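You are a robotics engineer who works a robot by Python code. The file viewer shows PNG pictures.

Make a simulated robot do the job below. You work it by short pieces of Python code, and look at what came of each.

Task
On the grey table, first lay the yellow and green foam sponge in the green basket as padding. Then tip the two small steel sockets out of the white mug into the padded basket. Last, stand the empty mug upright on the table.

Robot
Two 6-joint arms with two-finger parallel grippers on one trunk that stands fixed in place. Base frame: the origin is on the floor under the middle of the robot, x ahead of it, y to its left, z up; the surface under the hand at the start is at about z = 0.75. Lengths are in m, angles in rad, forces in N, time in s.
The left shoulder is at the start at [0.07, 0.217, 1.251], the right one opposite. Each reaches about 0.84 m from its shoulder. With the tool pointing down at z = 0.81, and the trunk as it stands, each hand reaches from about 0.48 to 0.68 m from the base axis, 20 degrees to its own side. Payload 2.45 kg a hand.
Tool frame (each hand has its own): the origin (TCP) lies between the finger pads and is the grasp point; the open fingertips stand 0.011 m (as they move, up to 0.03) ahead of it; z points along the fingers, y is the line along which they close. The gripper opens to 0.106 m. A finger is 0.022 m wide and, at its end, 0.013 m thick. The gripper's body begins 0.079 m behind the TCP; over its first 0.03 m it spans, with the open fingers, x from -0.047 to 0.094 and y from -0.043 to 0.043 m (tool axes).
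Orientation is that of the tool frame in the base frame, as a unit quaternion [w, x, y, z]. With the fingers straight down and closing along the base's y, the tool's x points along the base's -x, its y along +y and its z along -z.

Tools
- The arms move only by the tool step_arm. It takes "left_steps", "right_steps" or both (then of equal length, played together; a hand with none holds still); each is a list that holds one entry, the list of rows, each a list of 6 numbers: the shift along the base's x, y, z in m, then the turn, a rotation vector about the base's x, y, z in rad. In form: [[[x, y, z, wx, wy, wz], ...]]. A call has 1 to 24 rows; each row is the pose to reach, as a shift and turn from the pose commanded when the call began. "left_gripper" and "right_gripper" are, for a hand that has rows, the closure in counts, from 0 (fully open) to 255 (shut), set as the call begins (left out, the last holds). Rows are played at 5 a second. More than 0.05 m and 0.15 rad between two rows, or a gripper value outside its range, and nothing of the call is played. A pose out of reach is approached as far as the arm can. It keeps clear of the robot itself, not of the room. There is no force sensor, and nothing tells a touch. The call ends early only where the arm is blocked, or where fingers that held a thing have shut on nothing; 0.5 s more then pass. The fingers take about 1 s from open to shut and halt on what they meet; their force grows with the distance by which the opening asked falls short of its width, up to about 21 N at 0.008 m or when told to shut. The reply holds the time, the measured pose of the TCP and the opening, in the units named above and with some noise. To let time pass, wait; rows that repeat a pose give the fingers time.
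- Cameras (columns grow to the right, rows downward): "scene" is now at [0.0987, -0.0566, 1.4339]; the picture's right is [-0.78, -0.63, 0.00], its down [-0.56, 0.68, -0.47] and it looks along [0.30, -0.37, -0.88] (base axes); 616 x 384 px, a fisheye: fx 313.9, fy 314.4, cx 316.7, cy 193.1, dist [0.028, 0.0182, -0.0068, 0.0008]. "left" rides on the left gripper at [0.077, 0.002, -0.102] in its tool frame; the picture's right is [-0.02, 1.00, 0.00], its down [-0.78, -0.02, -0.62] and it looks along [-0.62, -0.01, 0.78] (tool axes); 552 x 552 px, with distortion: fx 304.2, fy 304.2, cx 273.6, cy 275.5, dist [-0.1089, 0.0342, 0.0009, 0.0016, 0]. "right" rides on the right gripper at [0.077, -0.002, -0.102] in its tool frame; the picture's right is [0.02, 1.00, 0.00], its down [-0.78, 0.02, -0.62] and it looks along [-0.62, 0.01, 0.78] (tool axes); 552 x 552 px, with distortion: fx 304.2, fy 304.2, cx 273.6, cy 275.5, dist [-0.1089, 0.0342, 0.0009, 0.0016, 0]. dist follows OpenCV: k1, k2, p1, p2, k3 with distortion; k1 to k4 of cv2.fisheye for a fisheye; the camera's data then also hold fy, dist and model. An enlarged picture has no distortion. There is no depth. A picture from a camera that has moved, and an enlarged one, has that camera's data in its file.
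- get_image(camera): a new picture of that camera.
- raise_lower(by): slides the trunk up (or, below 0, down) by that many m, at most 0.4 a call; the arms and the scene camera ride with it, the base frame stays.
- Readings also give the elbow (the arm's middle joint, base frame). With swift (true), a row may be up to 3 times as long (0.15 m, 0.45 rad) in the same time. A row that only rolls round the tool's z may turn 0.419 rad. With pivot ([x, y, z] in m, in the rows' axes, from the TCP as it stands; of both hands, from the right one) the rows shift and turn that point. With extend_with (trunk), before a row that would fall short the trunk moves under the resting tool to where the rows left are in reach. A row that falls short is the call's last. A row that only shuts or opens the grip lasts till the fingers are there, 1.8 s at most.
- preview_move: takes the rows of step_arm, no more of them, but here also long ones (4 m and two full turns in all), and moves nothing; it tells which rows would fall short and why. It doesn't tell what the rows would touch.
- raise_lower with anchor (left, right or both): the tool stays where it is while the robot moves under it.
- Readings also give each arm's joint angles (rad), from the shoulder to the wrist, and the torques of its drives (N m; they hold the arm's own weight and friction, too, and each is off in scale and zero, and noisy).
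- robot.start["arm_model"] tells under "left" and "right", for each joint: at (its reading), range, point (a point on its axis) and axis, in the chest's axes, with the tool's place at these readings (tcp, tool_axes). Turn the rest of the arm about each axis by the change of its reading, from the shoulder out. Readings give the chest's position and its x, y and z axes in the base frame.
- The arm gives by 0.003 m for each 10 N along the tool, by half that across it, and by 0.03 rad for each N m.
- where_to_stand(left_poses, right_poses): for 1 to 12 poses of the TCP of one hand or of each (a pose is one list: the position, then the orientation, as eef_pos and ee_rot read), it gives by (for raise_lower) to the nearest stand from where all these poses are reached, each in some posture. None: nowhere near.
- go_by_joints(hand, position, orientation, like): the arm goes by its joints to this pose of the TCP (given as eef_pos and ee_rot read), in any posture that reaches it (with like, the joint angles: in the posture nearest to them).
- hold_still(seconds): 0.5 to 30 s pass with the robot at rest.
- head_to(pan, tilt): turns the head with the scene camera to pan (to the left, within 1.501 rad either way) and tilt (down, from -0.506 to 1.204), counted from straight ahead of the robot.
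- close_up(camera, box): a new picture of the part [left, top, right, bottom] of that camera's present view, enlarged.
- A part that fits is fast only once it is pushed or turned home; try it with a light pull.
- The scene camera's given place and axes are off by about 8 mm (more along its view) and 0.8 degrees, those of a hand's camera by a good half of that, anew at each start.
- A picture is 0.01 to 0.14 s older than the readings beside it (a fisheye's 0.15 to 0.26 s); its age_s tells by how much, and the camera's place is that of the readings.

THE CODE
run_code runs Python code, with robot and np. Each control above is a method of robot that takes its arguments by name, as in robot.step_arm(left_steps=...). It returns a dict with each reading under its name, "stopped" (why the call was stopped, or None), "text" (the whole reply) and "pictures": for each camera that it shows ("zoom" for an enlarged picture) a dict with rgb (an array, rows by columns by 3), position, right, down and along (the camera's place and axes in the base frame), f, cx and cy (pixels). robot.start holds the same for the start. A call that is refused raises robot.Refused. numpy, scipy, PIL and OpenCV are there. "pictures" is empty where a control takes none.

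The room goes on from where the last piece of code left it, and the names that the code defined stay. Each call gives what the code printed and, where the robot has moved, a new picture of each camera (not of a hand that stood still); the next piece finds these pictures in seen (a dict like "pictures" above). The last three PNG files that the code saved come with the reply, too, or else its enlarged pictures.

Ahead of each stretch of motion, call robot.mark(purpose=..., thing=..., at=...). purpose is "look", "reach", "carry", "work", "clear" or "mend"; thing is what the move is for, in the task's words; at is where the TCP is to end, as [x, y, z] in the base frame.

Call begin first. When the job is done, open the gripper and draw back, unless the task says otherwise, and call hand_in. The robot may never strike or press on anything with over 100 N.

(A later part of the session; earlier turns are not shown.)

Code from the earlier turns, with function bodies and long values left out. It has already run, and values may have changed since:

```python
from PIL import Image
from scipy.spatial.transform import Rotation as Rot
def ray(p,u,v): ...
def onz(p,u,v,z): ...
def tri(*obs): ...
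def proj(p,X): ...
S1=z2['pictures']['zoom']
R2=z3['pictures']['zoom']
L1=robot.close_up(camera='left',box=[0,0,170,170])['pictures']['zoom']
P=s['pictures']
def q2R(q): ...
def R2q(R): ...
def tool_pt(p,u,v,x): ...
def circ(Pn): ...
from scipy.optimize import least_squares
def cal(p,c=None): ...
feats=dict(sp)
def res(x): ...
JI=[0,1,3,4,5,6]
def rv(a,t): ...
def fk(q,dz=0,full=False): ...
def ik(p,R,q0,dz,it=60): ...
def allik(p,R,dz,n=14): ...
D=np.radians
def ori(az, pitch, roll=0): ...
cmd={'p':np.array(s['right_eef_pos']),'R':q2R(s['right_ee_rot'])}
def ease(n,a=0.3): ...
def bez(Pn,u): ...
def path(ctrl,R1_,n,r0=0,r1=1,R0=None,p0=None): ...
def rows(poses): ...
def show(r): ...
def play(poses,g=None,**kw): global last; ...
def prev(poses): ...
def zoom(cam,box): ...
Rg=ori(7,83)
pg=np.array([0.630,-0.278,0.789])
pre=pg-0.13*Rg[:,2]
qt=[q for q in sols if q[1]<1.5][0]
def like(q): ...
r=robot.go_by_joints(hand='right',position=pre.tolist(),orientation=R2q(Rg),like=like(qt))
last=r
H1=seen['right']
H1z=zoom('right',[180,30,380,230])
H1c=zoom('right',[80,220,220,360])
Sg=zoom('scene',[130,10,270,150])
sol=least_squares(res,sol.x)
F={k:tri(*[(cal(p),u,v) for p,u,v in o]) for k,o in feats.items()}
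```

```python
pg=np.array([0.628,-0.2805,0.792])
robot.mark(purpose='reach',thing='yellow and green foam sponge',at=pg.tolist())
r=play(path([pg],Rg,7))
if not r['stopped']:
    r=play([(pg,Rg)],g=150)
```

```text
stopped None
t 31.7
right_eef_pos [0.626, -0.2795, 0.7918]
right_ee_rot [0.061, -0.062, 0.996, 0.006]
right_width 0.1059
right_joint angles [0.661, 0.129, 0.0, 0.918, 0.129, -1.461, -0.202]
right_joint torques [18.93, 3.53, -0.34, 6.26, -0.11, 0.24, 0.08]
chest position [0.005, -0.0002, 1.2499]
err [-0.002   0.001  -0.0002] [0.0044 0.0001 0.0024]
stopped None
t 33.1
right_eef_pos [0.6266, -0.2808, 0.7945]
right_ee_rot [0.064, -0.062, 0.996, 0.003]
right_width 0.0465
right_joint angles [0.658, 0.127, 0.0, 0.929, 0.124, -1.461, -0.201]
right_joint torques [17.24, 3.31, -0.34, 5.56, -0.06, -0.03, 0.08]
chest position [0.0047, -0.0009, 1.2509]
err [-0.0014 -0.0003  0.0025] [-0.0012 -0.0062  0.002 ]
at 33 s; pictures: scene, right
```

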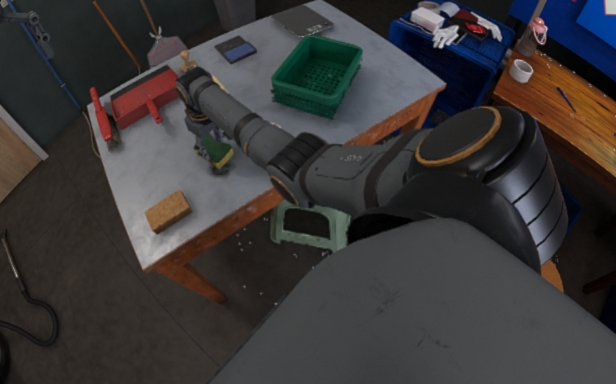

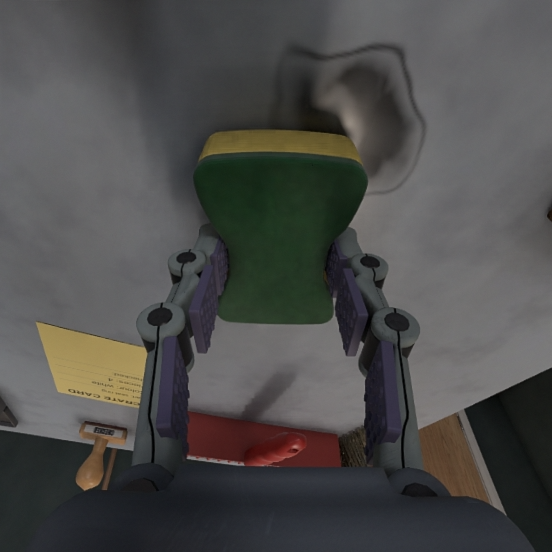

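```python
H2=seen['right'];H2['cam']='right'
feats['card1']=feats['card1']+[(H2,36,321.5)]
feats['tip']=feats['tip']+[(H2,288,43)]
sol=least_squares(res,sol.x);print(sol.x,sol.cost)
CAL={'right':sol.x[:6],'left':sol.x[6:12],'scene':sol.x[12:18]}
F={k:tri(*[(cal(p),u,v) for p,u,v in o]) for k,o in feats.items()}
for k in ('card1','tip','near+y','near-y','far+y'): print(k,F[k])
for z in (.845,.855):
    c=[onz(cal(R2),u,v,z) for u,v in[(398,168),(62,265),(480,398)]];print(z,c,(c[1]+c[2])/2)
qn=np.array(last['right_joint angles'])[JI]
for dz,z in((0,.95),(0,.98),(-.17,.80),(-.2,.8)):
  for az in(-74,-60):
    for pit in(83,79,75):
        for xy in[(.57,-.655),(.562,-.645),(.555,-.635),(.55,-.625),(.545,-.615)]:
            q,e=ik(np.r_[xy,z],ori(az,pit),[1,.7,.6,.1,-1.6,.7],dz)
            if e<3e-4 and q[2]>0.3: print(dz,z,az,pit,xy,q);break
```

```text
[ 0.0015  0.0003 -0.0018  0.0106 -0.0068 -0.0025 -0.0016 -0.003   0.0057
  0.0032  0.001  -0.0017 -0.0051 -0.0095  0.0105  0.0137  0.0127 -0.0077
  0.7544  0.4957 -0.3643  0.8505  0.0398] 33.45941214749618
card1 (array([ 0.7482, -0.4535,  0.7549]), [0.0003, 0.0004, 0.001, 0.0015, 0.0003])
tip (array([ 0.5496, -0.2859,  0.7563]), [0.0012, 0.0007, 0.001, 0.0009])
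near+y (array([ 0.4495, -0.5618,  0.8607]), [0.0003, 0.0003])
near-y (array([ 0.5136, -0.7823,  0.8674]), [0.0005, 0.0005])
far+y (array([ 0.6184, -0.5186,  0.8533]), [0.0002, 0.0002])
0.845 [array([ 0.4547, -0.5646,  0.845 ]), array([ 0.5231, -0.7971,  0.845 ]), array([ 0.6235, -0.5194,  0.845 ])] [ 0.5733 -0.6583  0.845 ]
0.855 [array([ 0.4516, -0.5628,  0.855 ]), array([ 0.5187, -0.7906,  0.855 ]), array([ 0.617 , -0.5185,  0.855 ])] [ 0.5679 -0.6545  0.855 ]
0 0.95 -74 83 (0.55, -0.625) [ 1.0421  0.7035  0.5243  0.2562 -1.5759  0.6893]
0 0.95 -74 79 (0.555, -0.635) [ 1.0188  0.7     0.5548  0.2223 -1.5323  0.7035]
0 0.95 -74 75 (0.562, -0.645) [ 1.0179  0.69    0.5516  0.1715 -1.4736  0.7145]
0 0.95 -60 83 (0.555, -0.635) [ 1.1725  0.7013  0.3264  0.2066 -1.4725  0.3911]
0 0.95 -60 79 (0.562, -0.645) [ 1.1197  0.7036  0.3976  0.21   -1.4365  0.4106]
0 0.95 -60 75 (0.57, -0.655) [ 1.0986  0.7008  0.4204  0.1912 -1.3776  0.4245]
0 0.98 -74 83 (0.555, -0.635) [ 1.2237  0.698   0.346   0.1483 -1.5463  0.638 ]
0 0.98 -74 79 (0.562, -0.645) [ 1.2132  0.6901  0.3579  0.1094 -1.493   0.6503]
0 0.98 -74 75 (0.57, -0.655) [ 1.2294  0.6779  0.3274  0.052  -1.4191  0.6618]
0 0.98 -60 83 (0.555, -0.635) [ 1.157   0.7161  0.4384  0.2209 -1.5726  0.4027]
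0 0.98 -60 79 (0.562, -0.645) [ 1.1199  0.7177  0.4863  0.2154 -1.526   0.4168]
0 0.98 -60 75 (0.57, -0.655) [ 1.0992  0.7155  0.5081  0.1969 -1.4666  0.4284]
-0.17 0.8 -74 83 (0.55, -0.625) [ 1.0524  0.7126  0.568   0.2553 -1.6287  0.6914]
-0.17 0.8 -74 79 (0.562, -0.645) [ 1.2229  0.6854  0.3134  0.1021 -1.456   0.6488]
-0.17 0.8 -74 75 (0.562, -0.645) [ 1.0278  0.6995  0.5956  0.1715 -1.5265  0.712 ]
-0.17 0.8 -60 83 (0.555, -0.635) [ 1.1544  0.7121  0.4124  0.2208 -1.5443  0.4008]
-0.17 0.8 -60 79 (0.562, -0.645) [ 1.1151  0.7137  0.4635  0.2164 -1.4992  0.416 ]
-0.17 0.8 -60 75 (0.57, -0.655) [ 1.094   0.7114  0.486   0.1979 -1.44    0.4285]
-0.2 0.8 -74 83 (0.555, -0.635) [ 1.2309  0.7043  0.3957  0.1462 -1.6021  0.6387]
-0.2 0.8 -74 79 (0.562, -0.645) [ 1.2204  0.6964  0.4075  0.1076 -1.5488  0.6487]
-0.2 0.8 -74 75 (0.57, -0.655) [ 1.2298  0.6848  0.3872  0.0546 -1.4796  0.6585]
-0.2 0.8 -60 83 (0.555, -0.635) [ 1.1743  0.722   0.4733  0.2132 -1.6217  0.403 ]
-0.2 0.8 -60 79 (0.562, -0.645) [ 1.1393  0.7238  0.5179  0.2071 -1.5736  0.4153]
-0.2 0.8 -60 75 (0.57, -0.655) [ 1.1184  0.7219  0.5399  0.1893 -1.5143  0.4257]
at 33 s; pictures: none, as the robot has not moved
```

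```python
Rb=ori(-74,81);pb=np.array([0.558,-0.638,0.975])
ps=path([[0.622,-0.28,0.96],[0.625,-0.42,0.985],pb],Rb,20,r0=0.12)
q=qn.copy()
for p,R in ps:
    q,e=ik(p,R,q,0);print(p,q,round(e,4))
pv=prev(ps)
if 'row' not in str(pv['right hand would fall short']).replace('no row',''):
    robot.mark(purpose='carry',thing='yellow and green foam sponge',at=[0.558,-0.638,0.805])
    r=play(ps)
```

```text
[ 0.6279 -0.2805  0.7959] [ 0.6898  0.1273  0.8755  0.1231 -1.4497 -0.2055] 0.0
[ 0.6275 -0.2809  0.8074] [ 0.6836  0.1306  0.9209  0.1259 -1.4887 -0.202 ] 0.0
[ 0.6268 -0.2825  0.8255] [ 0.6791  0.1379  0.9835  0.1319 -1.5469 -0.1982] 0.0
[ 0.626  -0.2869  0.8488] [ 0.6812  0.1519  1.0501  0.1435 -1.6159 -0.1947] 0.0
[ 0.6249 -0.2958  0.8749] [ 0.6901  0.1733  1.113   0.154  -1.686  -0.1394] 0.0
[ 0.6234 -0.3107  0.9005] [ 0.7065  0.2064  1.1596  0.1709 -1.7478 -0.0689] 0.0
[ 0.6214 -0.3311  0.9224] [ 0.7262  0.2501  1.1859  0.1933 -1.794   0.011 ] 0.0
[ 0.6187 -0.3555  0.9396] [ 0.7458  0.3008  1.1935  0.2183 -1.8233  0.0968] 0.0
[ 0.6152 -0.3824  0.9523] [ 0.7641  0.3543  1.1853  0.2426 -1.838   0.1864] 0.0
[ 0.611  -0.4107  0.9615] [ 0.7817  0.4078  1.1636  0.2637 -1.841   0.2771] 0.0
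[ 0.6062 -0.4396  0.9679] [ 0.7998  0.4591  1.1297  0.2803 -1.8348  0.3661] 0.0
[ 0.6007 -0.4688  0.9722] [ 0.8202  0.5071  1.0836  0.2915 -1.8211  0.4502] 0.0
[ 0.5946 -0.4981  0.9749] [ 0.8447  0.5513  1.025   0.2965 -1.8005  0.526 ] 0.0
[ 0.588  -0.5274  0.9763] [ 0.8757  0.591   0.9524  0.2945 -1.773   0.5901] 0.0
[ 0.581  -0.5562  0.9769] [ 0.9158  0.6258  0.864   0.2841 -1.7379  0.6384] 0.0
[ 0.5739 -0.5829  0.9767] [ 0.9661  0.6539  0.7619  0.2647 -1.6955  0.6667] 0.0001
[ 0.5676 -0.6058  0.9762] [ 1.0258  0.6744  0.6506  0.2366 -1.6475  0.6753] 0.0001
[ 0.5624 -0.6233  0.9756] [ 1.0922  0.6871  0.536   0.2016 -1.5965  0.6695] 0.0
[ 0.5591 -0.6343  0.9752] [ 1.1526  0.6933  0.4377  0.1676 -1.5515  0.6589] 0.0
[ 0.558 -0.638  0.975] [ 1.1799  0.695   0.3946  0.1518 -1.5314  0.6538] 0.0001
every row is in reach
Traceback (most recent call last):
  File "code14", line 8, in <module>
    if 'row' not in str(pv['right hand would fall short']).replace('no row',''):
                        ~~^^^^^^^^^^^^^^^^^^^^^^^^^^^^^^^
KeyError: 'right hand would fall short'
at 33 s; pictures: scene
```

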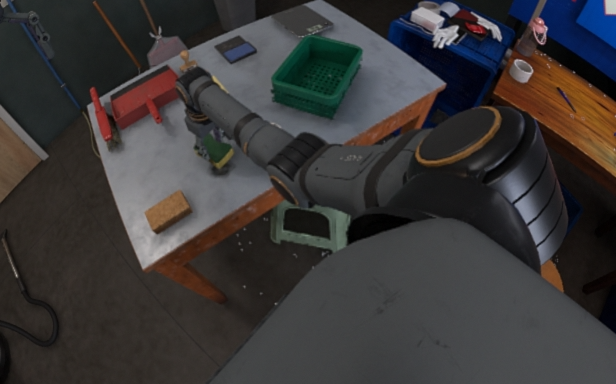

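```python
robot.mark(purpose='carry',thing='yellow and green foam sponge',at=[0.558,-0.638,0.805])
r=play(ps)
```

```text
stopped None
t 37.8
right_eef_pos [0.561, -0.6381, 0.9732]
right_ee_rot [0.063, 0.6, 0.796, -0.048]
right_width 0.0453
right_joint angles [1.129, 0.703, 0.0, 0.476, 0.183, -1.566, 0.67]
right_joint torques [17.89, 7.72, -0.06, 6.31, -0.29, 0.13, 0.08]
chest position [0.0053, -0.0027, 1.2501]
err [ 0.003  -0.0001 -0.0018] [-0.0017  0.0004 -0.0003]
at 38 s; pictures: scene, right
```

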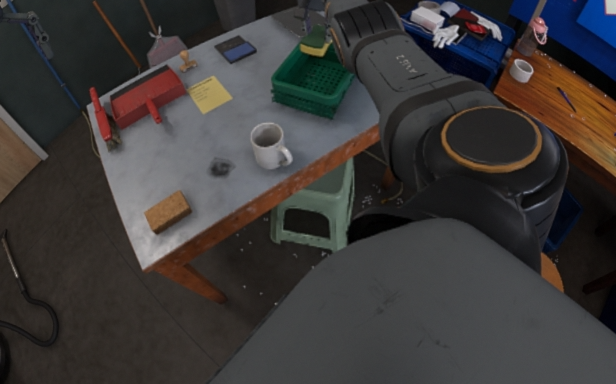

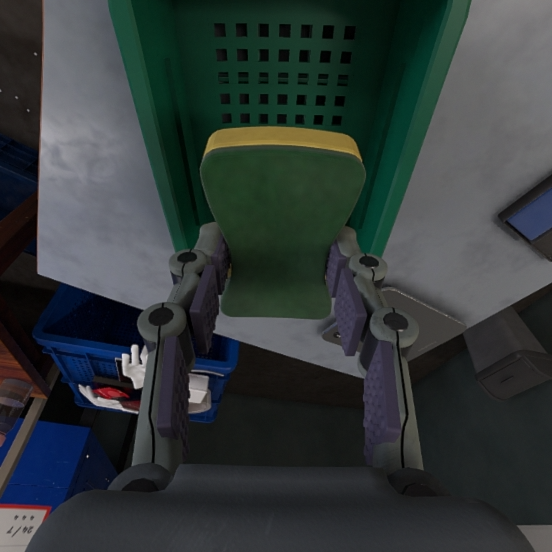

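```python
H3=seen['right'];H3['cam']='right'
H3z=zoom('right',[195,0,375,180])
S4=zoom('scene',[265,0,365,100])
Image.fromarray(H3z['rgb']).save('a.png');Image.fromarray(S4['rgb']).save('b.png')
Image.fromarray(R2['rgb'][160:400,150:470]).resize((960,720),Image.BICUBIC).point(lambda v:min(255,v*2.5)).save('c.png')
```

```text
at 38 s; pictures: a.png, b.png, c.png
```

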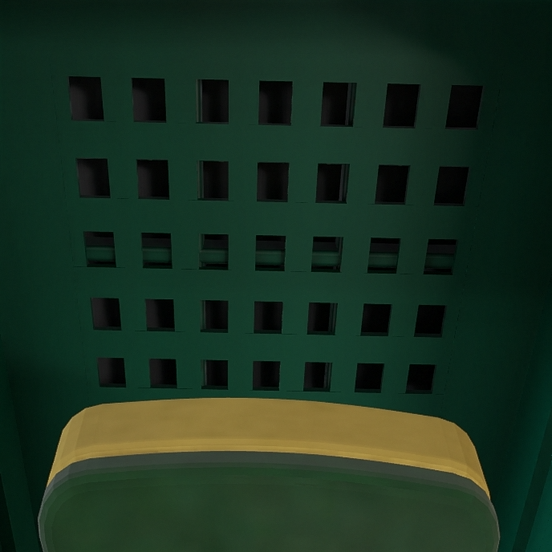

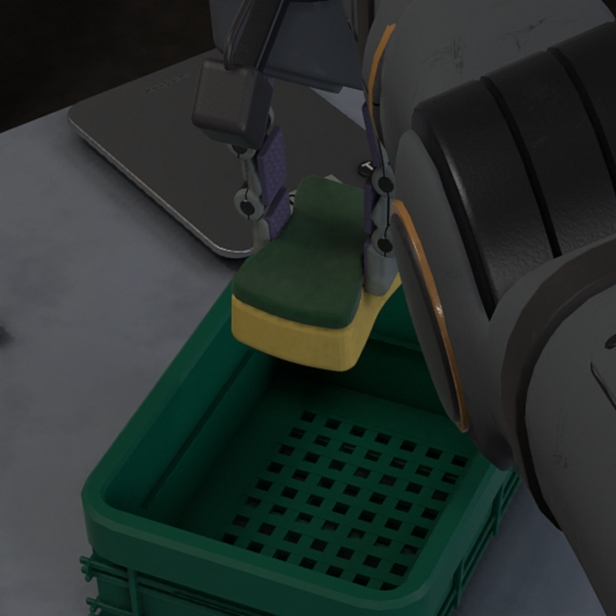

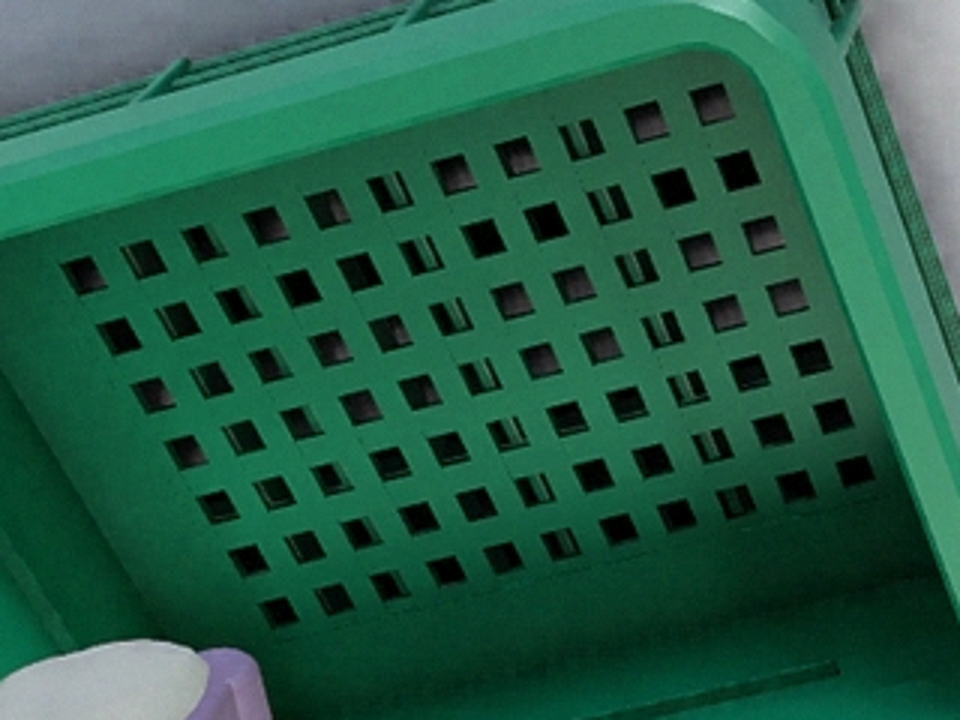

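```python
cc=lambda u,v:(R2,150+(u+.5)/3-.5,160+(v+.5)/3-.5)
feats['f1']=[(H3z,86,98),cc(712,103)];feats['f2']=[(H3z,465,106),cc(855,470)];feats['f3']=[(H3z,111,372),cc(453,174)];feats['f4']=[(H3z,420,379),cc(617,528)]
sol=least_squares(res,sol.x);print(sol.x,sol.cost)
CAL={'right':sol.x[:6],'left':sol.x[6:12],'scene':sol.x[12:18]}
F={k:tri(*[(cal(p),u,v) for p,u,v in o]) for k,o in feats.items()}
for k in ('card1','tip','near+y','near-y','far+y','f1','f2','f3','f4','hole'): print(k,F[k])
print([tri(*feats[k]) for k in('f1','f2','f3','f4')])
ub=np.array([np.cos(D(15.3)),np.sin(D(15.3)),0]);vb=np.array([ub[1],-ub[0],0])
for z in(.84,.85,.86):
    print(z,[round(onz(cal(H3),u,v,z)@ub,4) for u,v in[(134,0),(187,245),(451,0),(371,245)]],[round(onz(cal(R2),u,v,z)@ub,4) for u,v in[(200,225),(350,182),(300,436),(440,407)]])
```

```text
[ 0.     -0.0004 -0.0032  0.0105 -0.0077 -0.0026 -0.0024 -0.0033  0.0051
  0.0038 -0.0004 -0.0023 -0.0038 -0.0096  0.01    0.0144  0.0138 -0.0075
  0.7545  0.4946 -0.3662  0.8507  0.0398] 34.14066228419728
card1 (array([ 0.7471, -0.4557,  0.7552]), [0.0003, 0.0005, 0.0009, 0.0015, 0.0003])
tip (array([ 0.5484, -0.2878,  0.7566]), [0.0012, 0.0006, 0.0009, 0.001])
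near+y (array([ 0.4482, -0.5638,  0.8611]), [0.0003, 0.0003])
near-y (array([ 0.5122, -0.7845,  0.8682]), [0.0005, 0.0005])
far+y (array([ 0.6173, -0.5207,  0.8537]), [0.0003, 0.0003])
f1 (array([ 0.497 , -0.5917,  0.7655]), [0.0002, 0.0002])
f2 (array([ 0.5975, -0.5634,  0.7627]), [0.0003, 0.0003])
f3 (array([ 0.516 , -0.6587,  0.7658]), [0.0004, 0.0004])
f4 (array([ 0.6172, -0.6316,  0.7614]), [0.0001, 0.0001])
hole (array([ 0.6382, -0.7249,  0.7761]), [0.0004, 0.0004])
[(array([ 0.5024, -0.59  ,  0.7732]), [0.0053, 0.0053]), (array([ 0.6011, -0.5624,  0.7693]), [0.0052, 0.0052]), (array([ 0.5202, -0.6532,  0.7798]), [0.0048, 0.0048]), (array([ 0.613 , -0.6242,  0.7865]), [0.0047, 0.0047])]
0.84 [np.float64(0.2863), np.float64(0.2865), np.float64(0.467), np.float64(0.4672)] [np.float64(0.2917), np.float64(0.2898), np.float64(0.4653), np.float64(0.4663)]
0.85 [np.float64(0.29), np.float64(0.2902), np.float64(0.4627), np.float64(0.4628)] [np.float64(0.2892), np.float64(0.2873), np.float64(0.4593), np.float64(0.4603)]
0.86 [np.float64(0.2937), np.float64(0.2939), np.float64(0.4583), np.float64(0.4584)] [np.float64(0.2866), np.float64(0.2848), np.float64(0.4534), np.float64(0.4543)]
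at 38 s; pictures: none, as the robot has not moved
```

```python
robot.mark(purpose='carry',thing='yellow and green foam sponge',at=[0.560,-0.638,0.805])
r=robot.raise_lower(by=-0.168);last=r;show(r)
cmd['p']=cmd['p']+[0,0,-0.168]
```

```text
stopped None
t 40.4
right_eef_pos [0.5598, -0.6381, 0.8081]
right_ee_rot [0.064, 0.6, 0.796, -0.049]
right_width 0.0463
right_joint angles [1.14, 0.702, 0.0, 0.468, 0.175, -1.564, 0.668]
right_joint torques [16.24, 6.01, -0.36, 4.86, -0.11, 0.09, 0.03]
chest position [0.0039, -0.0007, 1.0827]
at 40 s; pictures: scene, right, left
```

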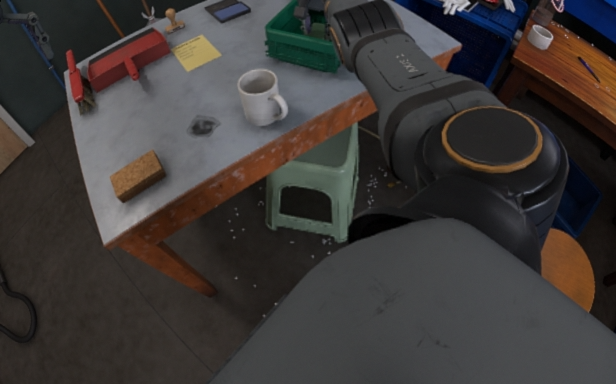

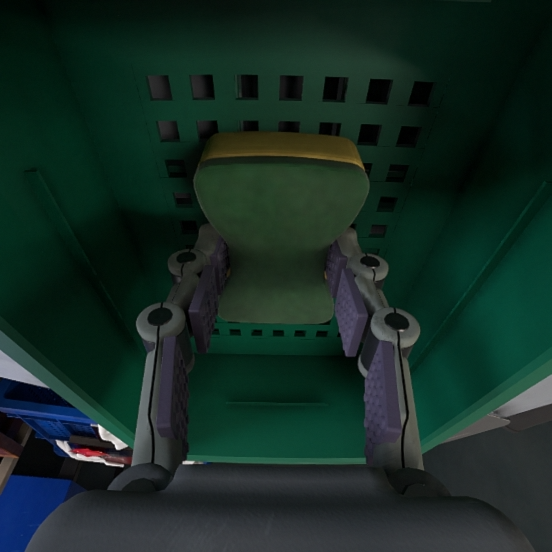

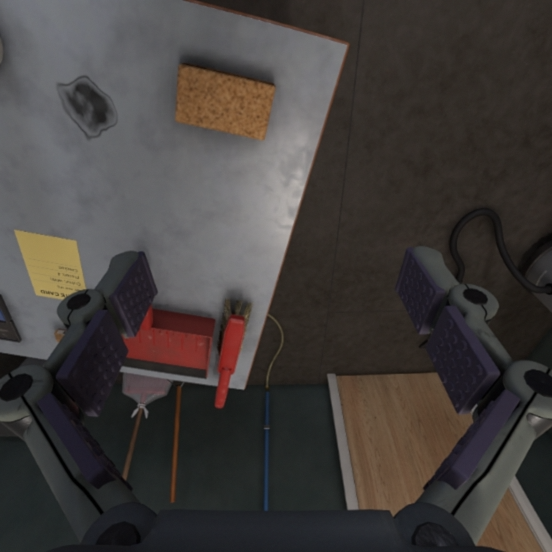

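```python
robot.mark(purpose='clear',thing='yellow and green foam sponge',at=[0.560,-0.638,0.95])
r=play([(cmd['p'].copy(),cmd['R'].copy())],g=45)
S5=zoom('scene',[228,62,298,132])
S6=zoom('scene',[258,0,348,90])
```

```text
stopped None
t 42.0
right_eef_pos [0.5576, -0.6366, 0.8064]
right_ee_rot [0.063, 0.601, 0.795, -0.049]
right_width 0.0877
right_joint angles [1.101, 0.707, 0.0, 0.515, 0.199, -1.585, 0.679]
right_joint torques [17.65, 9.09, -0.3, 6.18, -0.19, -0.01, 0.13]
chest position [0.0039, -0.0025, 1.0829]
err [-0.0004  0.0014 -0.0006] [-0.0032  0.0014 -0.0033]
at 42 s; pictures: scene, right, 030_zoom.png, 031_zoom.png
```

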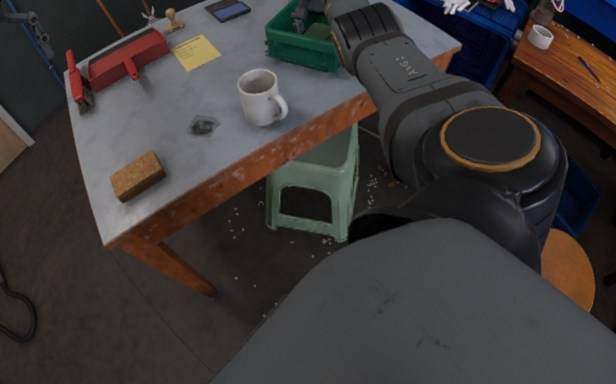

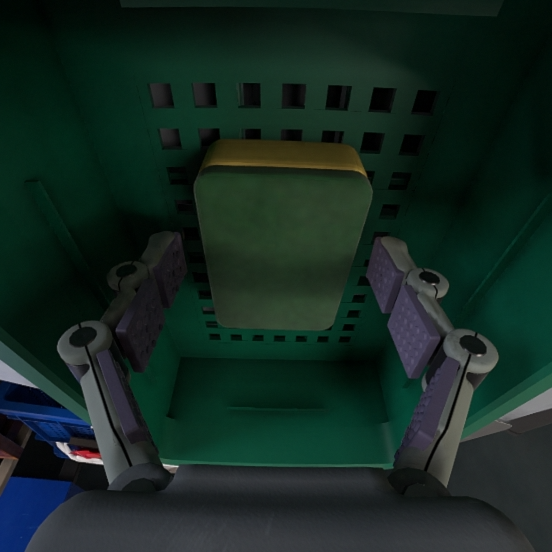

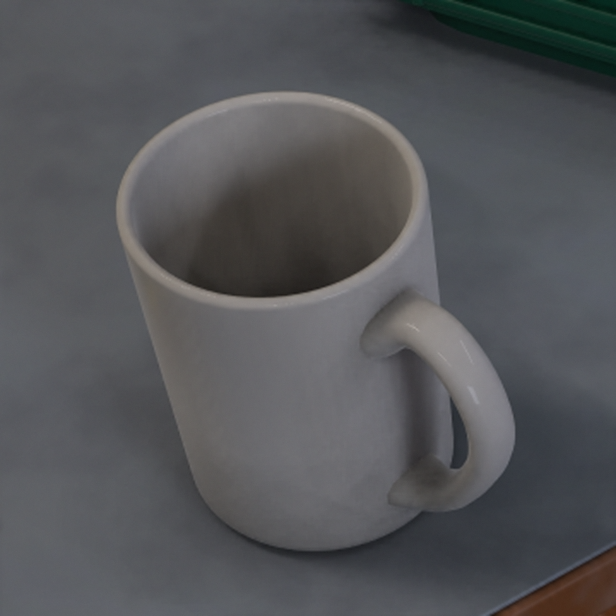

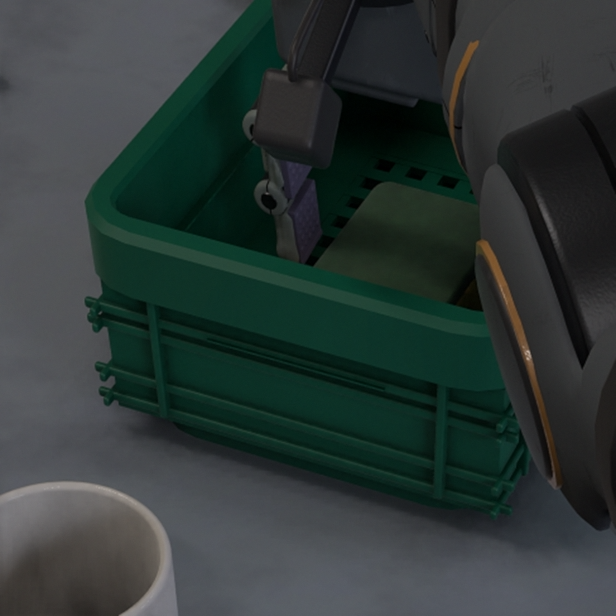

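```python
H4=seen['right'];H4['cam']='right'
cs=[onz(cal(H4),u,v,0.794) for u,v in[(192,166),(376,172),(332,332),(217,329)]];SP=np.mean(cs,0);print(cs,SP)
Rt=q2R(last['right_ee_rot']);pt=np.array(last['right_eef_pos'])
print('pad',tool_pt(cal(H4),180,233,.011),tool_pt(cal(H4),159,266,.011),tool_pt(cal(H4),376,238,.011),tool_pt(cal(H4),394,272,.011),tool_pt(cal(H4),187,274,-.011),tool_pt(cal(H4),169,308,-.011))
rim5=[(280,92),(428,195),(265,310),(116,215),(165,130),(385,122),(160,283),(385,270)]
print([circ([onz(cal(S5),*a,z) for a in rim5]) for z in(.845,.85,.855)])
mc=np.array([.495,-.365]);hm=np.array([.458,-.364,.83]);hd=np.array([-1,0,0.]);n=np.array([0,1,0.])
for u,v in [(405,305),(440,325),(475,360),(503,410),(503,450),(475,492),(430,505)]:
    o,d=ray(cal(S5),u,v);X=o+d*((hm-o)@n)/(d@n);print(round((X[:2]-mc)@hd[:2],4),round(X[2],4))
BC=0.3765*ub+((F['f1'][0]+F['f2'][0])/2@vb+5*0.0176)*vb;print('basket centre',BC,'sponge uv',(SP-BC)@ub,(SP-BC)@vb)
E0=onz(cal(P['right']),330,128,.7545);print('edge',E0,E0@ub)
def dbox(X,c,h):
    d=np.abs(X-c)-h;return np.linalg.norm(np.maximum(d,0),axis=1)+np.minimum(d.max(1),0)
def dist_basket(X):
    U=np.c_[(X-BC)@ub,(X-BC)@vb,X[:,2]]
    return np.min([dbox(U,[sg*.094,0,.8],[.008,.135,.047]) for sg in(1,-1)]+[dbox(U,[0,sg*.128,.8],[.102,.008,.047]) for sg in(1,-1)],0)
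def dist_table(X):
    U=np.c_[(X-E0)@ub,(X-E0)@vb,X[:,2]];return dbox(U,[.3,.1,.71],[.3,.6,.045])
def seg(a,b,n): return np.linspace(a,b,n)
GP=np.vstack([seg([0,sg*.047,.012],[0,sg*.052,-.043],5) for sg in(1,-1)]+[seg([0,sg*.052,-.043],[0,sg*.027,-.082],4) for sg in(1,-1)]);GR=np.full(len(GP),.013)
B=np.array([[x,y,z] for x in(-.047,0,.047) for y in(-.043,0,.043) for z in np.linspace(-.079,-.17,7)]+[[x,y,z] for x in(.065,.1) for y in(-.016,.016) for z in(-.09,-.13)])
GP=np.vstack([GP,B,[[0,0,-.217]]]);GR=np.r_[GR,np.zeros(len(B)),.06]
aa=np.linspace(0,2*np.pi,36,endpoint=False)
MUG=np.vstack([np.c_[.04*np.cos(aa),.04*np.sin(aa),np.full(36,h)] for h in np.linspace(0,.096,9)]+[[[-r,y,h] for r,h in[(.05,.088),(.062,.087),(.073,.08),(.079,.065),(.075,.045),(.062,.022),(.05,.012)] for y in(-.01,.01)]])
def grasp(az,al,gh,ahead=.009):
    R=ori(az,al);p=np.r_[mc,.7545+gh]-ahead*R[:,2];return p,R
def mugT(p,R): return R.T@(np.r_[mc,.7545]-p),R.T
def lip(p,R,MT):
    m=R@MT[1][:,2];dn=np.array([0,0,-1.])+m[2]*m;dn/=max(1e-9,np.linalg.norm(dn))
    return p+R@MT[0]+.096*m+.038*dn,np.degrees(np.arccos(m[2])),np.degrees(np.arctan2(m[1],m[0]))
def clear(p,R,MT):
    G=p+GP@R.T;M=p+(MT[0]+MUG@MT[1].T)@R.T
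    return (dist_basket(G)-GR).min(),dist_basket(M).min(),(dist_table(G)-GR).min()
for al in(15,22):
  p0,R0=grasp(0,al,.055);MT=mugT(p0,R0);print('al',al,clear(p0,R0,MT),'handle z',(MT[0]+MUG@MT[1].T)[:,2].min())
  for az,sg in((-10,-1),(-25,-1),(-40,-1),(-10,1),(-40,1)):
    for be in(10,20):
      out=[]
      for ro in(90,110,130,155):
        R=ori(az,be,sg*ro);l,t,ph=lip(np.zeros(3),R,MT)
        tg=SP[:2]-.02*np.array([np.cos(D(ph)),np.sin(D(ph))])
        for z in np.arange(.815,.95,.005):
            p=np.r_[tg,z]-l
            if min(clear(p,R,MT))>.015:break
        out.append((round(t),round(ph),round(float(z),3)))
      print(az,sg,be,out)
```

```text
[array([ 0.516 , -0.6032,  0.794 ]), array([ 0.5811, -0.5855,  0.794 ]), array([ 0.6108, -0.6885,  0.794 ]), array([ 0.542 , -0.7071,  0.794 ])] [ 0.5625 -0.6461  0.794 ]
pad [ 0.011  -0.0432  0.0151] [ 0.011  -0.045  -0.0105] [0.011  0.0461 0.0141] [ 0.011   0.0464 -0.0115] [-0.011  -0.0428  0.0131] [-0.011  -0.0452 -0.0111]
[(array([ 0.5004, -0.3696]), np.float64(0.04029778676732573), np.float64(0.00028586885505457087)), (array([ 0.4957, -0.3659]), np.float64(0.03981443387017946), np.float64(0.00028243999331354415)), (array([ 0.491 , -0.3623]), np.float64(0.03933108097303094), np.float64(0.0002790111315725046))]
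0.0464 0.844
0.0584 0.8447
0.0697 0.8401
0.0781 0.8283
0.0767 0.8131
0.0643 0.7888
0.0453 0.7703
basket centre [ 0.5715 -0.6622  0.    ] sponge uv -0.004432592456995289 -0.017882994578579624
edge [ 0.4146 -0.3724  0.7545] 0.30161226075340614
al 15 (np.float64(0.11170114501139651), np.float64(0.13093449358766118), np.float64(0.030187851498875862)) handle z -0.06989633072786156
-10 -1 10 [(87, 95, 0.88), (106, 99, 0.865), (125, 106, 0.855), (145, 125, 0.855)]
-10 -1 20 [(85, 94, 0.875), (103, 101, 0.855), (120, 112, 0.84), (137, 133, 0.835)]
-25 -1 10 [(87, 80, 0.88), (106, 84, 0.87), (125, 91, 0.855), (145, 110, 0.855)]
-25 -1 20 [(85, 79, 0.875), (103, 86, 0.86), (120, 97, 0.845), (137, 118, 0.835)]
-40 -1 10 [(87, 65, 0.885), (106, 69, 0.87), (125, 76, 0.855), (145, 95, 0.85)]
-40 -1 20 [(85, 64, 0.875), (103, 71, 0.86), (120, 82, 0.845), (137, 103, 0.835)]
-10 1 10 [(87, -115, 0.87), (106, -119, 0.855), (125, -126, 0.855), (145, -145, 0.85)]
-10 1 20 [(85, -114, 0.87), (103, -121, 0.85), (120, -132, 0.835), (137, -153, 0.83)]
-40 1 10 [(87, -145, 0.87), (106, -149, 0.85), (125, -156, 0.85), (145, -175, 0.85)]
-40 1 20 [(85, -144, 0.875), (103, -151, 0.85), (120, -162, 0.835), (137, 177, 0.83)]
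al 22 (np.float64(0.11173181389811661), np.float64(0.13093449358766118), np.float64(0.04037618021975237)) handle z -0.06804958621877326
-10 -1 10 [(86, 102, 0.87), (104, 106, 0.86), (121, 114, 0.855), (140, 133, 0.855)]
-10 -1 20 [(83, 101, 0.87), (100, 108, 0.855), (116, 118, 0.84), (131, 138, 0.835)]
-25 -1 10 [(86, 87, 0.88), (104, 91, 0.865), (121, 99, 0.855), (140, 118, 0.855)]
-25 -1 20 [(83, 86, 0.875), (100, 93, 0.86), (116, 103, 0.845), (131, 123, 0.835)]
-40 -1 10 [(86, 72, 0.88), (104, 76, 0.87), (121, 84, 0.855), (140, 103, 0.85)]
-40 -1 20 [(83, 71, 0.875), (100, 78, 0.86), (116, 88, 0.845), (131, 108, 0.835)]
-10 1 10 [(86, -122, 0.87), (104, -126, 0.855), (121, -134, 0.855), (140, -153, 0.85)]
-10 1 20 [(83, -121, 0.88), (100, -128, 0.85), (116, -138, 0.835), (131, -158, 0.83)]
-40 1 10 [(86, -152, 0.87), (104, -156, 0.85), (121, -164, 0.85), (140, 177, 0.85)]
-40 1 20 [(83, -151, 0.88), (100, -158, 0.855), (116, -168, 0.835), (131, 172, 0.83)]
at 42 s; pictures: none, as the robot has not moved
```

```python
SP=np.array([.560,-.640,.797])
al=20
p0,R0=grasp(0,al,.055,.007);MT=mugT(p0,R0)
for dz in(0.0,-.03):
  print('dz',dz,'pre',allik(p0+[-.06,0,.06],ori(0,30),dz),'grasp',allik(p0,R0,dz))
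  for az,sg in((-15,-1),(-25,-1),(10,1),(-5,1)):
    print(az,sg)
    for ro in(90,130,160):
        R=ori(az,18,sg*ro);l,t,ph=lip(np.zeros(3),R,MT)
        tg=SP[:2]-.02*np.array([np.cos(D(ph)),np.sin(D(ph))])
        for z in np.arange(.815,.95,.005):
            p=np.r_[tg,z]-l
            if min(clear(p,R,MT))>.015:break
        print('  ',ro,round(t),round(ph),round(z,3),p,[q for q in allik(p,R,dz) if q[1]<1.5 and q[4]<0])
```

```text
dz 0.0 pre [array([-1.0879,  1.7443,  2.1337,  2.3582,  0.8428, -0.781 ]), array([-0.9247,  1.3972,  2.1337, -0.7249, -0.6184,  2.0077]), array([-0.9256,  1.3989,  2.1338,  2.416 ,  0.6196, -1.1318])] grasp [array([-0.4542,  0.5673,  1.7293, -0.6771, -0.0893,  1.2401])]
-15 -1
   90 84 94 0.875 [ 0.5582 -0.7029  0.9106] []
   130 118 110 0.845 [ 0.567  -0.6743  0.8999] [array([ 0.0657,  0.929 ,  0.9694,  2.4036, -0.222 ,  2.5278])]
   160 137 137 0.84 [ 0.5681 -0.6519  0.8981] [array([-0.0033,  0.9312,  1.0795,  2.3587, -0.1403,  2.0809])]
-25 -1
   90 84 84 0.875 [ 0.5473 -0.7016  0.9106] [array([-0.0339,  0.9875,  1.0776,  0.5865, -0.0218, -1.0952])]
   130 118 100 0.845 [ 0.5609 -0.675   0.8999] [array([-0.0098,  0.9241,  1.1198, -0.0303, -0.0744, -1.2415])]
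   160 137 127 0.84 [ 0.5659 -0.6532  0.8981] [array([-0.0326,  0.9042,  1.1922, -0.2052, -0.1356, -1.6003])]
10 1
   90 84 -99 0.875 [ 0.5637 -0.5772  0.9106] [array([-0.0373,  0.9877,  1.0838,  2.5048, -0.5676, -0.0584])]
   130 118 -115 0.845 [ 0.5699 -0.6065  0.8999] [array([ 0.1596,  0.9161,  0.8328,  2.3784, -0.7297,  0.6089])]
   160 137 -142 0.84 [ 0.5691 -0.6288  0.8981] [array([ 0.3071,  0.8921,  0.6319,  2.3122, -0.8489,  1.0813])]
-5 1
   90 84 -114 0.875 [ 0.5798 -0.5803  0.9106] [array([-0.0924,  0.9576,  1.2665,  2.244 , -0.1705,  0.2821])]
   130 118 -130 0.84 [ 0.5783 -0.6102  0.8949] [array([ 0.0076,  0.9125,  1.0843,  2.3885, -0.2963,  0.7574])]
   160 137 -157 0.835 [ 0.5717 -0.6315  0.8931] [array([ 0.0456,  0.9184,  0.9898,  2.4521, -0.369 ,  1.2028])]
dz -0.03 pre [] grasp [array([-0.4994,  0.662 ,  1.8373, -0.5599, -0.1735,  1.2098])]
-15 -1
   90 84 94 0.875 [ 0.5582 -0.7029  0.9106] [array([ 0.027 ,  1.0468,  0.9879,  2.407 , -0.2502, -2.9418])]
   130 118 110 0.845 [ 0.567  -0.6743  0.8999] [array([-0.0095,  1.0163,  1.0813,  2.2874, -0.1675,  2.7551])]
   160 137 137 0.84 [ 0.5681 -0.6519  0.8981] [array([-0.0733,  1.0241,  1.1834,  2.0855, -0.0898,  2.4653])]
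-25 -1
   90 84 84 0.875 [ 0.5473 -0.7016  0.9106] [array([-0.1127,  1.0885,  1.1764, -0.0029, -0.0759, -0.3849])]
   130 118 100 0.845 [ 0.5609 -0.675   0.8999] [array([-0.0749,  1.0166,  1.2199, -0.0312, -0.138 , -1.134 ])]
   160 137 127 0.84 [ 0.5659 -0.6532  0.8981] [array([-0.0913,  0.9969,  1.2888, -0.1294, -0.1996, -1.5725])]
10 1
   90 84 -99 0.875 [ 0.5637 -0.5772  0.9106] [array([-0.1163,  1.0893,  1.1828,  2.5966, -0.5083, -0.0245])]
   130 118 -115 0.845 [ 0.5699 -0.6065  0.8999] [array([ 0.076 ,  0.9972,  0.9608,  2.423 , -0.669 ,  0.6893])]
   160 137 -142 0.84 [ 0.5691 -0.6288  0.8981] [array([ 0.1992,  0.9676,  0.7983,  2.3576, -0.7786,  1.1824])]
-5 1
   90 84 -114 0.875 [ 0.5798 -0.5803  0.9106] [array([-0.1546,  1.0623,  1.355 ,  2.146 , -0.1184,  0.4968])]
   130 118 -130 0.84 [ 0.5783 -0.6102  0.8949] [array([-0.0592,  1.0025,  1.1883,  2.3587, -0.241 ,  0.8967])]
   160 137 -157 0.835 [ 0.5717 -0.6315  0.8931] [array([-0.0296,  1.0067,  1.1028,  2.4535, -0.309 ,  1.3152])]
at 42 s; pictures: none, as the robot has not moved
```

```python
def simq(poses,q0,dz,MT=None,every=1):
    q=np.array(q0,float);mx=0
    for i,(p,R) in enumerate(poses):
        q2,e=ik(p,R,q,dz);st=np.abs(q2-q).max();q=q2;mx=max(mx,st)
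        ex=''
        if MT is not None:
            l,t,ph=lip(p,R,MT);ex=f"lip uv {(l-SP)@ub:.3f} {(l-SP)@vb:.3f} z {l[2]:.3f} tilt {t:.0f} dir {ph:.0f} clr {np.round(clear(p,R,MT),3)}"
        if i%every==0 or i==len(poses)-1: print(np.round(p,3),np.round(q,2),f'{e:.4f} step {st:.2f}',ex)
    return q
al=30
p0,R0=grasp(0,al,.057,.007);MT=mugT(p0,R0);print(p0,(MT[0]+MUG@MT[1].T)[:,2].min())
qn=np.array(last['right_joint angles'])[JI]
for dz in(0.0,0.025):
    print('dz',dz)
    ptop=cmd['p']+[0,0,.168+dz]
    pre=p0+[-.025,0,.065];Rp=ori(0,33)
    a=path([[.50,-.50,.99],[.45,-.365,.94],pre],Rp,18,p0=ptop,R0=cmd['R'])
    q=simq(a,qn,dz,every=2)
    q=simq(path([p0],R0,6,p0=pre,R0=Rp),q,dz,every=2)
```

```text
[ 0.4889 -0.365   0.815 ] -0.06771985447626404
dz 0.0
[ 0.557 -0.635  0.975] [ 1.1   0.71  0.52  0.21 -1.58  0.67] 0.0000 step 0.01 
[ 0.547 -0.612  0.977] [ 0.78  0.78  0.97  0.43 -1.67  0.74] 0.0000 step 0.23 
[ 0.531 -0.573  0.977] [ 0.44  0.92  1.38  0.67 -1.61  0.85] 0.0000 step 0.20 
[ 0.514 -0.53   0.974] [ 0.09  1.15  1.7   0.87 -1.36  1.  ] 0.0000 step 0.18 
[ 0.497 -0.487  0.966] [-0.2   1.38  1.93  0.89 -1.06  1.17] 0.0189 step 0.10 
[ 0.482 -0.445  0.954] [-0.35  1.38  2.11  0.76 -0.92  1.17] 0.0750 step 0.08 
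[ 0.469 -0.404  0.934] [-0.53  1.39  2.18  0.36 -0.76  1.34] 0.0518 step 0.27 
[ 0.462 -0.374  0.907] [-0.74  1.49  2.18 -0.18 -0.66  1.74] 0.0091 step 0.27 
[ 0.463 -0.365  0.883] [-0.69  1.21  2.11 -0.21 -0.52  1.41] 0.0001 step 0.27 
[ 0.464 -0.365  0.88 ] [-0.68  1.17  2.1  -0.2  -0.49  1.34] 0.0000 step 0.06 
[ 0.466 -0.365  0.874] [-0.64  1.09  2.08 -0.14 -0.47  1.21] 0.0000 step 0.13 
[ 0.476 -0.365  0.848] [-0.54  0.83  1.97  0.02 -0.4   0.81] 0.0000 step 0.18 
[ 0.487 -0.365  0.821] [-0.46  0.68  1.85  0.13 -0.34  0.55] 0.0000 step 0.12 
[ 0.489 -0.365  0.815] [-0.44  0.65  1.82  0.15 -0.32  0.5 ] 0.0000 step 0.05 
dz 0.025
[ 0.557 -0.635  1.   ] [ 1.1   0.71  0.52  0.21 -1.58  0.67] 0.0000 step 0.01 
[ 0.547 -0.611  0.998] [ 0.77  0.78  0.97  0.43 -1.66  0.74] 0.0000 step 0.23 
[ 0.531 -0.572  0.992] [ 0.42  0.91  1.38  0.67 -1.59  0.85] 0.0000 step 0.20 
[ 0.514 -0.529  0.984] [ 0.08  1.12  1.69  0.84 -1.34  0.99] 0.0000 step 0.17 
[ 0.497 -0.486  0.972] [-0.37  1.57  1.91  0.89 -0.87  1.34] 0.0026 step 0.29 
[ 0.482 -0.445  0.957] [-0.55  1.67  2.07  0.63 -0.69  1.53] 0.0484 step 0.16 
[ 0.469 -0.405  0.935] [-0.75  1.73  2.14  0.04 -0.67  1.95] 0.0226 step 0.35 
[ 0.462 -0.374  0.907] [-0.67  1.23  2.12 -0.08 -0.6   1.4 ] 0.0000 step 0.43 
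[ 0.463 -0.365  0.883] [-0.61  0.97  2.04 -0.07 -0.46  1.04] 0.0000 step 0.12 
[ 0.464 -0.365  0.88 ] [-0.61  0.95  2.03 -0.06 -0.44  1.  ] 0.0000 step 0.04 
[ 0.466 -0.365  0.874] [-0.59  0.9   2.   -0.03 -0.42  0.92] 0.0000 step 0.08 
[ 0.476 -0.365  0.848] [-0.5   0.72  1.89  0.09 -0.36  0.63] 0.0000 step 0.14 
[ 0.487 -0.365  0.821] [-0.43  0.59  1.76  0.21 -0.28  0.39] 0.0000 step 0.11 
[ 0.489 -0.365  0.815] [-0.41  0.57  1.74  0.23 -0.27  0.35] 0.0000 step 0.05
at 42 s; pictures: none, as the robot has not moved
```

```python
dz=0.01
al=32
p0,R0=grasp(0,al,.057,.007);MT=mugT(p0,R0)
pre=p0+[-.022,0,.07];Rp=ori(0,37)
qp,e=ik(pre,Rp,[-.6,.95,2.,0,-.45,1.],dz);print(qp,e)
def jpath(q0,q1,n,dz,pa,Ra,pb,Rb):
    # joint-interpolated poses, corrected to meet the true end poses
    fa=fk(q0,dz);fb=fk(q1,dz);out=[]
    wa=Rot.from_matrix(Ra@fa[1].T).as_rotvec();wb=Rot.from_matrix(Rb@fb[1].T).as_rotvec()
    for t in ease(n):
        p,R=fk(q0+(q1-q0)*t,dz)
        out.append((p+(1-t)*(pa-fa[0])+t*(pb-fb[0]),Rot.from_matrix(Rot.from_rotvec((1-t)*wa+t*wb).as_matrix()@R).as_matrix()))
    return out
ptop=cmd['p']+[0,0,.168+dz]
a=jpath(qn,qp,18,dz,ptop,cmd['R'],pre,Rp)
def dist_mug(X):
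    d=np.c_[np.linalg.norm(X[:,:2]-mc,axis=1)-.04,X[:,2]-.851];return np.linalg.norm(np.maximum(d,0),axis=1)
for p,R in a:
    G=p+GP@R.T;print(p,R[:,2],round((dist_basket(G)-GR).min(),3),round((dist_mug(G)-GR).min(),3))
def pourpose(az,be,ro,back,z):
    R=ori(az,be,-ro);l,t,ph=lip(np.zeros(3),R,MT)
    return np.r_[SP[:2]+back*vb[:2],z]-l,R
K=[pourpose(*k) for k in[(-34,26,60,.02,.905),(-36,24,80,.02,.88),(-38,21,100,.02,.862),(-40,17,120,.02,.852),(-42,13,140,.018,.852),(-45,8,165,.014,.857)]]
q=simq(K,[0,1,1.3,-.5,-.4,0],dz,MT)
```

```text
[-0.6201  1.1375  2.0898  0.0465 -0.5299  1.0973] 2.4208543266129073e-05
[ 0.5567 -0.6426  0.9831] [ 0.0459 -0.169  -0.9845] 0.115 0.241
[ 0.5529 -0.6553  0.9782] [ 0.0544 -0.2228 -0.9733] 0.109 0.236
[ 0.5472 -0.6737  0.9725] [ 0.0692 -0.3053 -0.9498] 0.103 0.23
[ 0.5409 -0.6936  0.9682] [ 0.0925 -0.4047 -0.9098] 0.098 0.226
[ 0.5356 -0.7104  0.9666] [ 0.1274 -0.5054 -0.8534] 0.098 0.224
[ 0.5328 -0.7205  0.9674] [ 0.1755 -0.5918 -0.7867] 0.1 0.222
[ 0.5329 -0.7223  0.9691] [ 0.2372 -0.6555 -0.7169] 0.104 0.215
[ 0.5355 -0.7152  0.97  ] [ 0.3117 -0.6931 -0.65  ] 0.106 0.204
[ 0.5395 -0.6988  0.9688] [ 0.3965 -0.7019 -0.5917] 0.095 0.19
[ 0.5436 -0.6733  0.9645] [ 0.4873 -0.6807 -0.5469] 0.082 0.173
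[ 0.5459 -0.6389  0.9563] [ 0.5782 -0.6295 -0.5191] 0.07 0.153
[ 0.5444 -0.5963  0.9445] [ 0.6622 -0.5494 -0.5096] 0.064 0.131
[ 0.5373 -0.5465  0.9298] [ 0.7322 -0.443  -0.5174] 0.057 0.098
[ 0.5236 -0.4929  0.9142] [ 0.7802 -0.3189 -0.5382] 0.054 0.065
[ 0.5051 -0.4421  0.9009] [ 0.8028 -0.1954 -0.5633] 0.056 0.026
[ 0.4863 -0.4009  0.8916] [ 0.8061 -0.0919 -0.5845] 0.086 0.018
[ 0.4722 -0.3742  0.8867] [ 0.8015 -0.0237 -0.5976] 0.112 0.015
[ 0.4671 -0.365   0.8852] [ 0.7986  0.     -0.6018] 0.121 0.016
[ 0.548 -0.709  0.914] [ 0.04  0.97  1.12  0.33 -0.32 -0.3 ] 0.0000 step 0.83 lip uv 0.000 0.020 z 0.905 tilt 52 dir 78 clr [0.043 0.016 0.104]
[ 0.552 -0.705  0.905] [ 0.07  0.91  1.1   0.1  -0.31 -0.48] 0.0000 step 0.23 lip uv 0.000 0.020 z 0.880 tilt 70 dir 81 clr [0.025 0.018 0.09 ]
[ 0.557 -0.696  0.9  ] [ 0.08  0.86  1.11 -0.2  -0.33 -0.57] 0.0000 step 0.30 lip uv 0.000 0.020 z 0.862 tilt 87 dir 85 clr [0.016 0.029 0.085]
[ 0.56  -0.683  0.901] [ 0.08  0.81  1.13 -0.51 -0.37 -0.66] 0.0000 step 0.31 lip uv 0.000 0.020 z 0.852 tilt 105 dir 91 clr [0.016 0.043 0.09 ]
[ 0.562 -0.667  0.906] [ 0.06  0.76  1.18 -0.72 -0.45 -0.83] 0.0000 step 0.22 lip uv -0.000 0.018 z 0.852 tilt 121 dir 99 clr [0.023 0.052 0.106]
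[ 0.558 -0.647  0.912] [ 0.04  0.7   1.24 -0.93 -0.56 -1.12] 0.0000 step 0.29 lip uv 0.000 0.014 z 0.857 tilt 138 dir 116 clr [0.022 0.048 0.112]
at 42 s; pictures: none, as the robot has not moved
```

```python
def sm(x): x=np.clip(x,0,1);return x*x*(3-2*x)
pre=p0+[-.012,0,.072];Rp=ori(0,42)
n=17
a=path([[.55,-.52,.985],[.50,-.365,.985],pre],Rp,n,p0=ptop,R0=cmd['R'])
e=ease(n)
a=[(p,ori(-74*(1-t)**1.25,81-39*t**1.1)) for (p,_),t in zip(a,e)]
q=simq(a,qn,dz)
print([round((dist_mug(p+GP@R.T)-GR).min(),3) for p,R in a]);print([round((dist_basket(p+GP@R.T)-GR).min(),3) for p,R in a])
def steps(ps,p=None,R=None):
    ps=[(cmd['p'] if p is None else p,cmd['R'] if R is None else R)]+ps
    return max(np.linalg.norm(b[0]-a[0]) for a,b in zip(ps,ps[1:])),max(Rot.from_matrix(b[1]@a[1].T).magnitude() for a,b in zip(ps,ps[1:]))
print(steps(a,ptop))
q=simq(path([p0],R0,7,p0=pre,R0=Rp),q,dz)
```

```text
[ 0.558 -0.634  0.985] [ 1.12  0.7   0.49  0.19 -1.57  0.66] 0.0000 step 0.02 
[ 0.557 -0.623  0.985] [ 0.99  0.71  0.68  0.26 -1.63  0.66] 0.0000 step 0.19 
[ 0.555 -0.606  0.985] [ 0.85  0.73  0.89  0.34 -1.68  0.66] 0.0000 step 0.21 
[ 0.552 -0.585  0.985] [ 0.71  0.75  1.09  0.42 -1.7   0.66] 0.0000 step 0.20 
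[ 0.548 -0.561  0.984] [ 0.58  0.78  1.28  0.48 -1.7   0.66] 0.0001 step 0.19 
[ 0.543 -0.536  0.983] [ 0.46  0.81  1.44  0.54 -1.67  0.66] 0.0001 step 0.16 
[ 0.538 -0.512  0.981] [ 0.35  0.85  1.59  0.6  -1.62  0.66] 0.0000 step 0.15 
[ 0.532 -0.488  0.978] [ 0.24  0.9   1.72  0.64 -1.55  0.67] 0.0000 step 0.13 
[ 0.525 -0.464  0.974] [ 0.13  0.95  1.83  0.68 -1.46  0.69] 0.0000 step 0.11 
[ 0.518 -0.441  0.969] [ 0.01  1.02  1.93  0.7  -1.34  0.71] 0.0000 step 0.12 
[ 0.51  -0.419  0.961] [-0.11  1.1   2.01  0.69 -1.2   0.75] 0.0000 step 0.14 
[ 0.502 -0.399  0.95 ] [-0.24  1.17  2.08  0.65 -1.05  0.81] 0.0000 step 0.15 
[ 0.493 -0.382  0.935] [-0.35  1.21  2.12  0.56 -0.91  0.86] 0.0001 step 0.14 
[ 0.486 -0.371  0.917] [-0.44  1.2   2.12  0.46 -0.79  0.87] 0.0000 step 0.11 
[ 0.481 -0.366  0.901] [-0.49  1.15  2.1   0.39 -0.71  0.85] 0.0001 step 0.09 
[ 0.478 -0.365  0.891] [-0.51  1.11  2.08  0.35 -0.65  0.82] 0.0000 step 0.05 
[ 0.477 -0.365  0.887] [-0.51  1.09  2.08  0.33 -0.64  0.81] 0.0001 step 0.02 
[np.float64(0.24), np.float64(0.232), np.float64(0.221), np.float64(0.206), np.float64(0.183), np.float64(0.161), np.float64(0.141), np.float64(0.123), np.float64(0.108), np.float64(0.096), np.float64(0.087), np.float64(0.076), np.float64(0.061), np.float64(0.045), np.float64(0.03), np.float64(0.02), np.float64(0.016)]
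[np.float64(0.117), np.float64(0.118), np.float64(0.119), np.float64(0.117), np.float64(0.113), np.float64(0.112), np.float64(0.11), np.float64(0.108), np.float64(0.107), np.float64(0.109), np.float64(0.113), np.float64(0.117), np.float64(0.121), np.float64(0.122), np.float64(0.121), np.float64(0.12), np.float64(0.119)]
(np.float64(0.024835173252933326), 0.12250217981484098)
[ 0.478 -0.365  0.883] [-0.5   1.04  2.06  0.32 -0.63  0.77] 0.0000 step 0.05 
[ 0.48  -0.365  0.871] [-0.49  0.95  2.03  0.3  -0.6   0.69] 0.0000 step 0.10 
[ 0.482 -0.365  0.858] [-0.47  0.85  1.98  0.27 -0.55  0.61] 0.0000 step 0.09 
[ 0.484 -0.365  0.845] [-0.46  0.77  1.93  0.25 -0.49  0.54] 0.0000 step 0.08 
[ 0.486 -0.365  0.831] [-0.45  0.7   1.88  0.24 -0.43  0.48] 0.0000 step 0.07 
[ 0.488 -0.365  0.82 ] [-0.43  0.65  1.83  0.23 -0.37  0.43] 0.0000 step 0.06 
[ 0.489 -0.365  0.815] [-0.42  0.63  1.8   0.23 -0.35  0.41] 0.0000 step 0.02
at 42 s; pictures: none, as the robot has not moved
```

```python
robot.mark(purpose='clear',thing='yellow and green foam sponge',at=ptop.tolist())
r=robot.raise_lower(by=0.168+dz);last=r;show(r)
H5=robot.get_image(camera='right')['pictures']['right'];H5['cam']='right';Image.fromarray(H5['rgb']).save('a.png')
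cmd['p']=ptop.copy()
pv=prev(a)
if not r['stopped'] and 'every row' in pv['text'] and np.linalg.norm(np.array(r['right_eef_pos'])-ptop)<.008:
    robot.mark(purpose='reach',thing='white mug',at=p0.tolist())
    r=play(a,g=0)
```

```text
stopped None
t 44.6
right_eef_pos [0.559, -0.6362, 0.9836]
right_ee_rot [0.063, 0.601, 0.795, -0.049]
right_width 0.0877
right_joint angles [1.1, 0.705, 0.0, 0.52, 0.201, -1.587, 0.681]
right_joint torques [17.88, 9.6, -0.33, 6.3, -0.17, 0.0, 0.11]
chest position [0.0056, -0.0024, 1.2612]
every row is in reach
stopped None
t 49.1
right_eef_pos [0.4783, -0.3642, 0.888]
right_ee_rot [0.407, 0.0, 0.913, 0.001]
right_width 0.1057
right_joint angles [-0.522, 1.098, 0.0, 2.087, 0.318, -0.637, 0.831]
right_joint torques [7.06, 12.33, -0.56, 3.78, -0.63, 0.7, 0.11]
chest position [0.0043, -0.0022, 1.2601]
err [0.0012 0.0008 0.0008] [ 0.0018 -0.0009  0.0008]
at 49 s; pictures: scene, right, left, a.png
```

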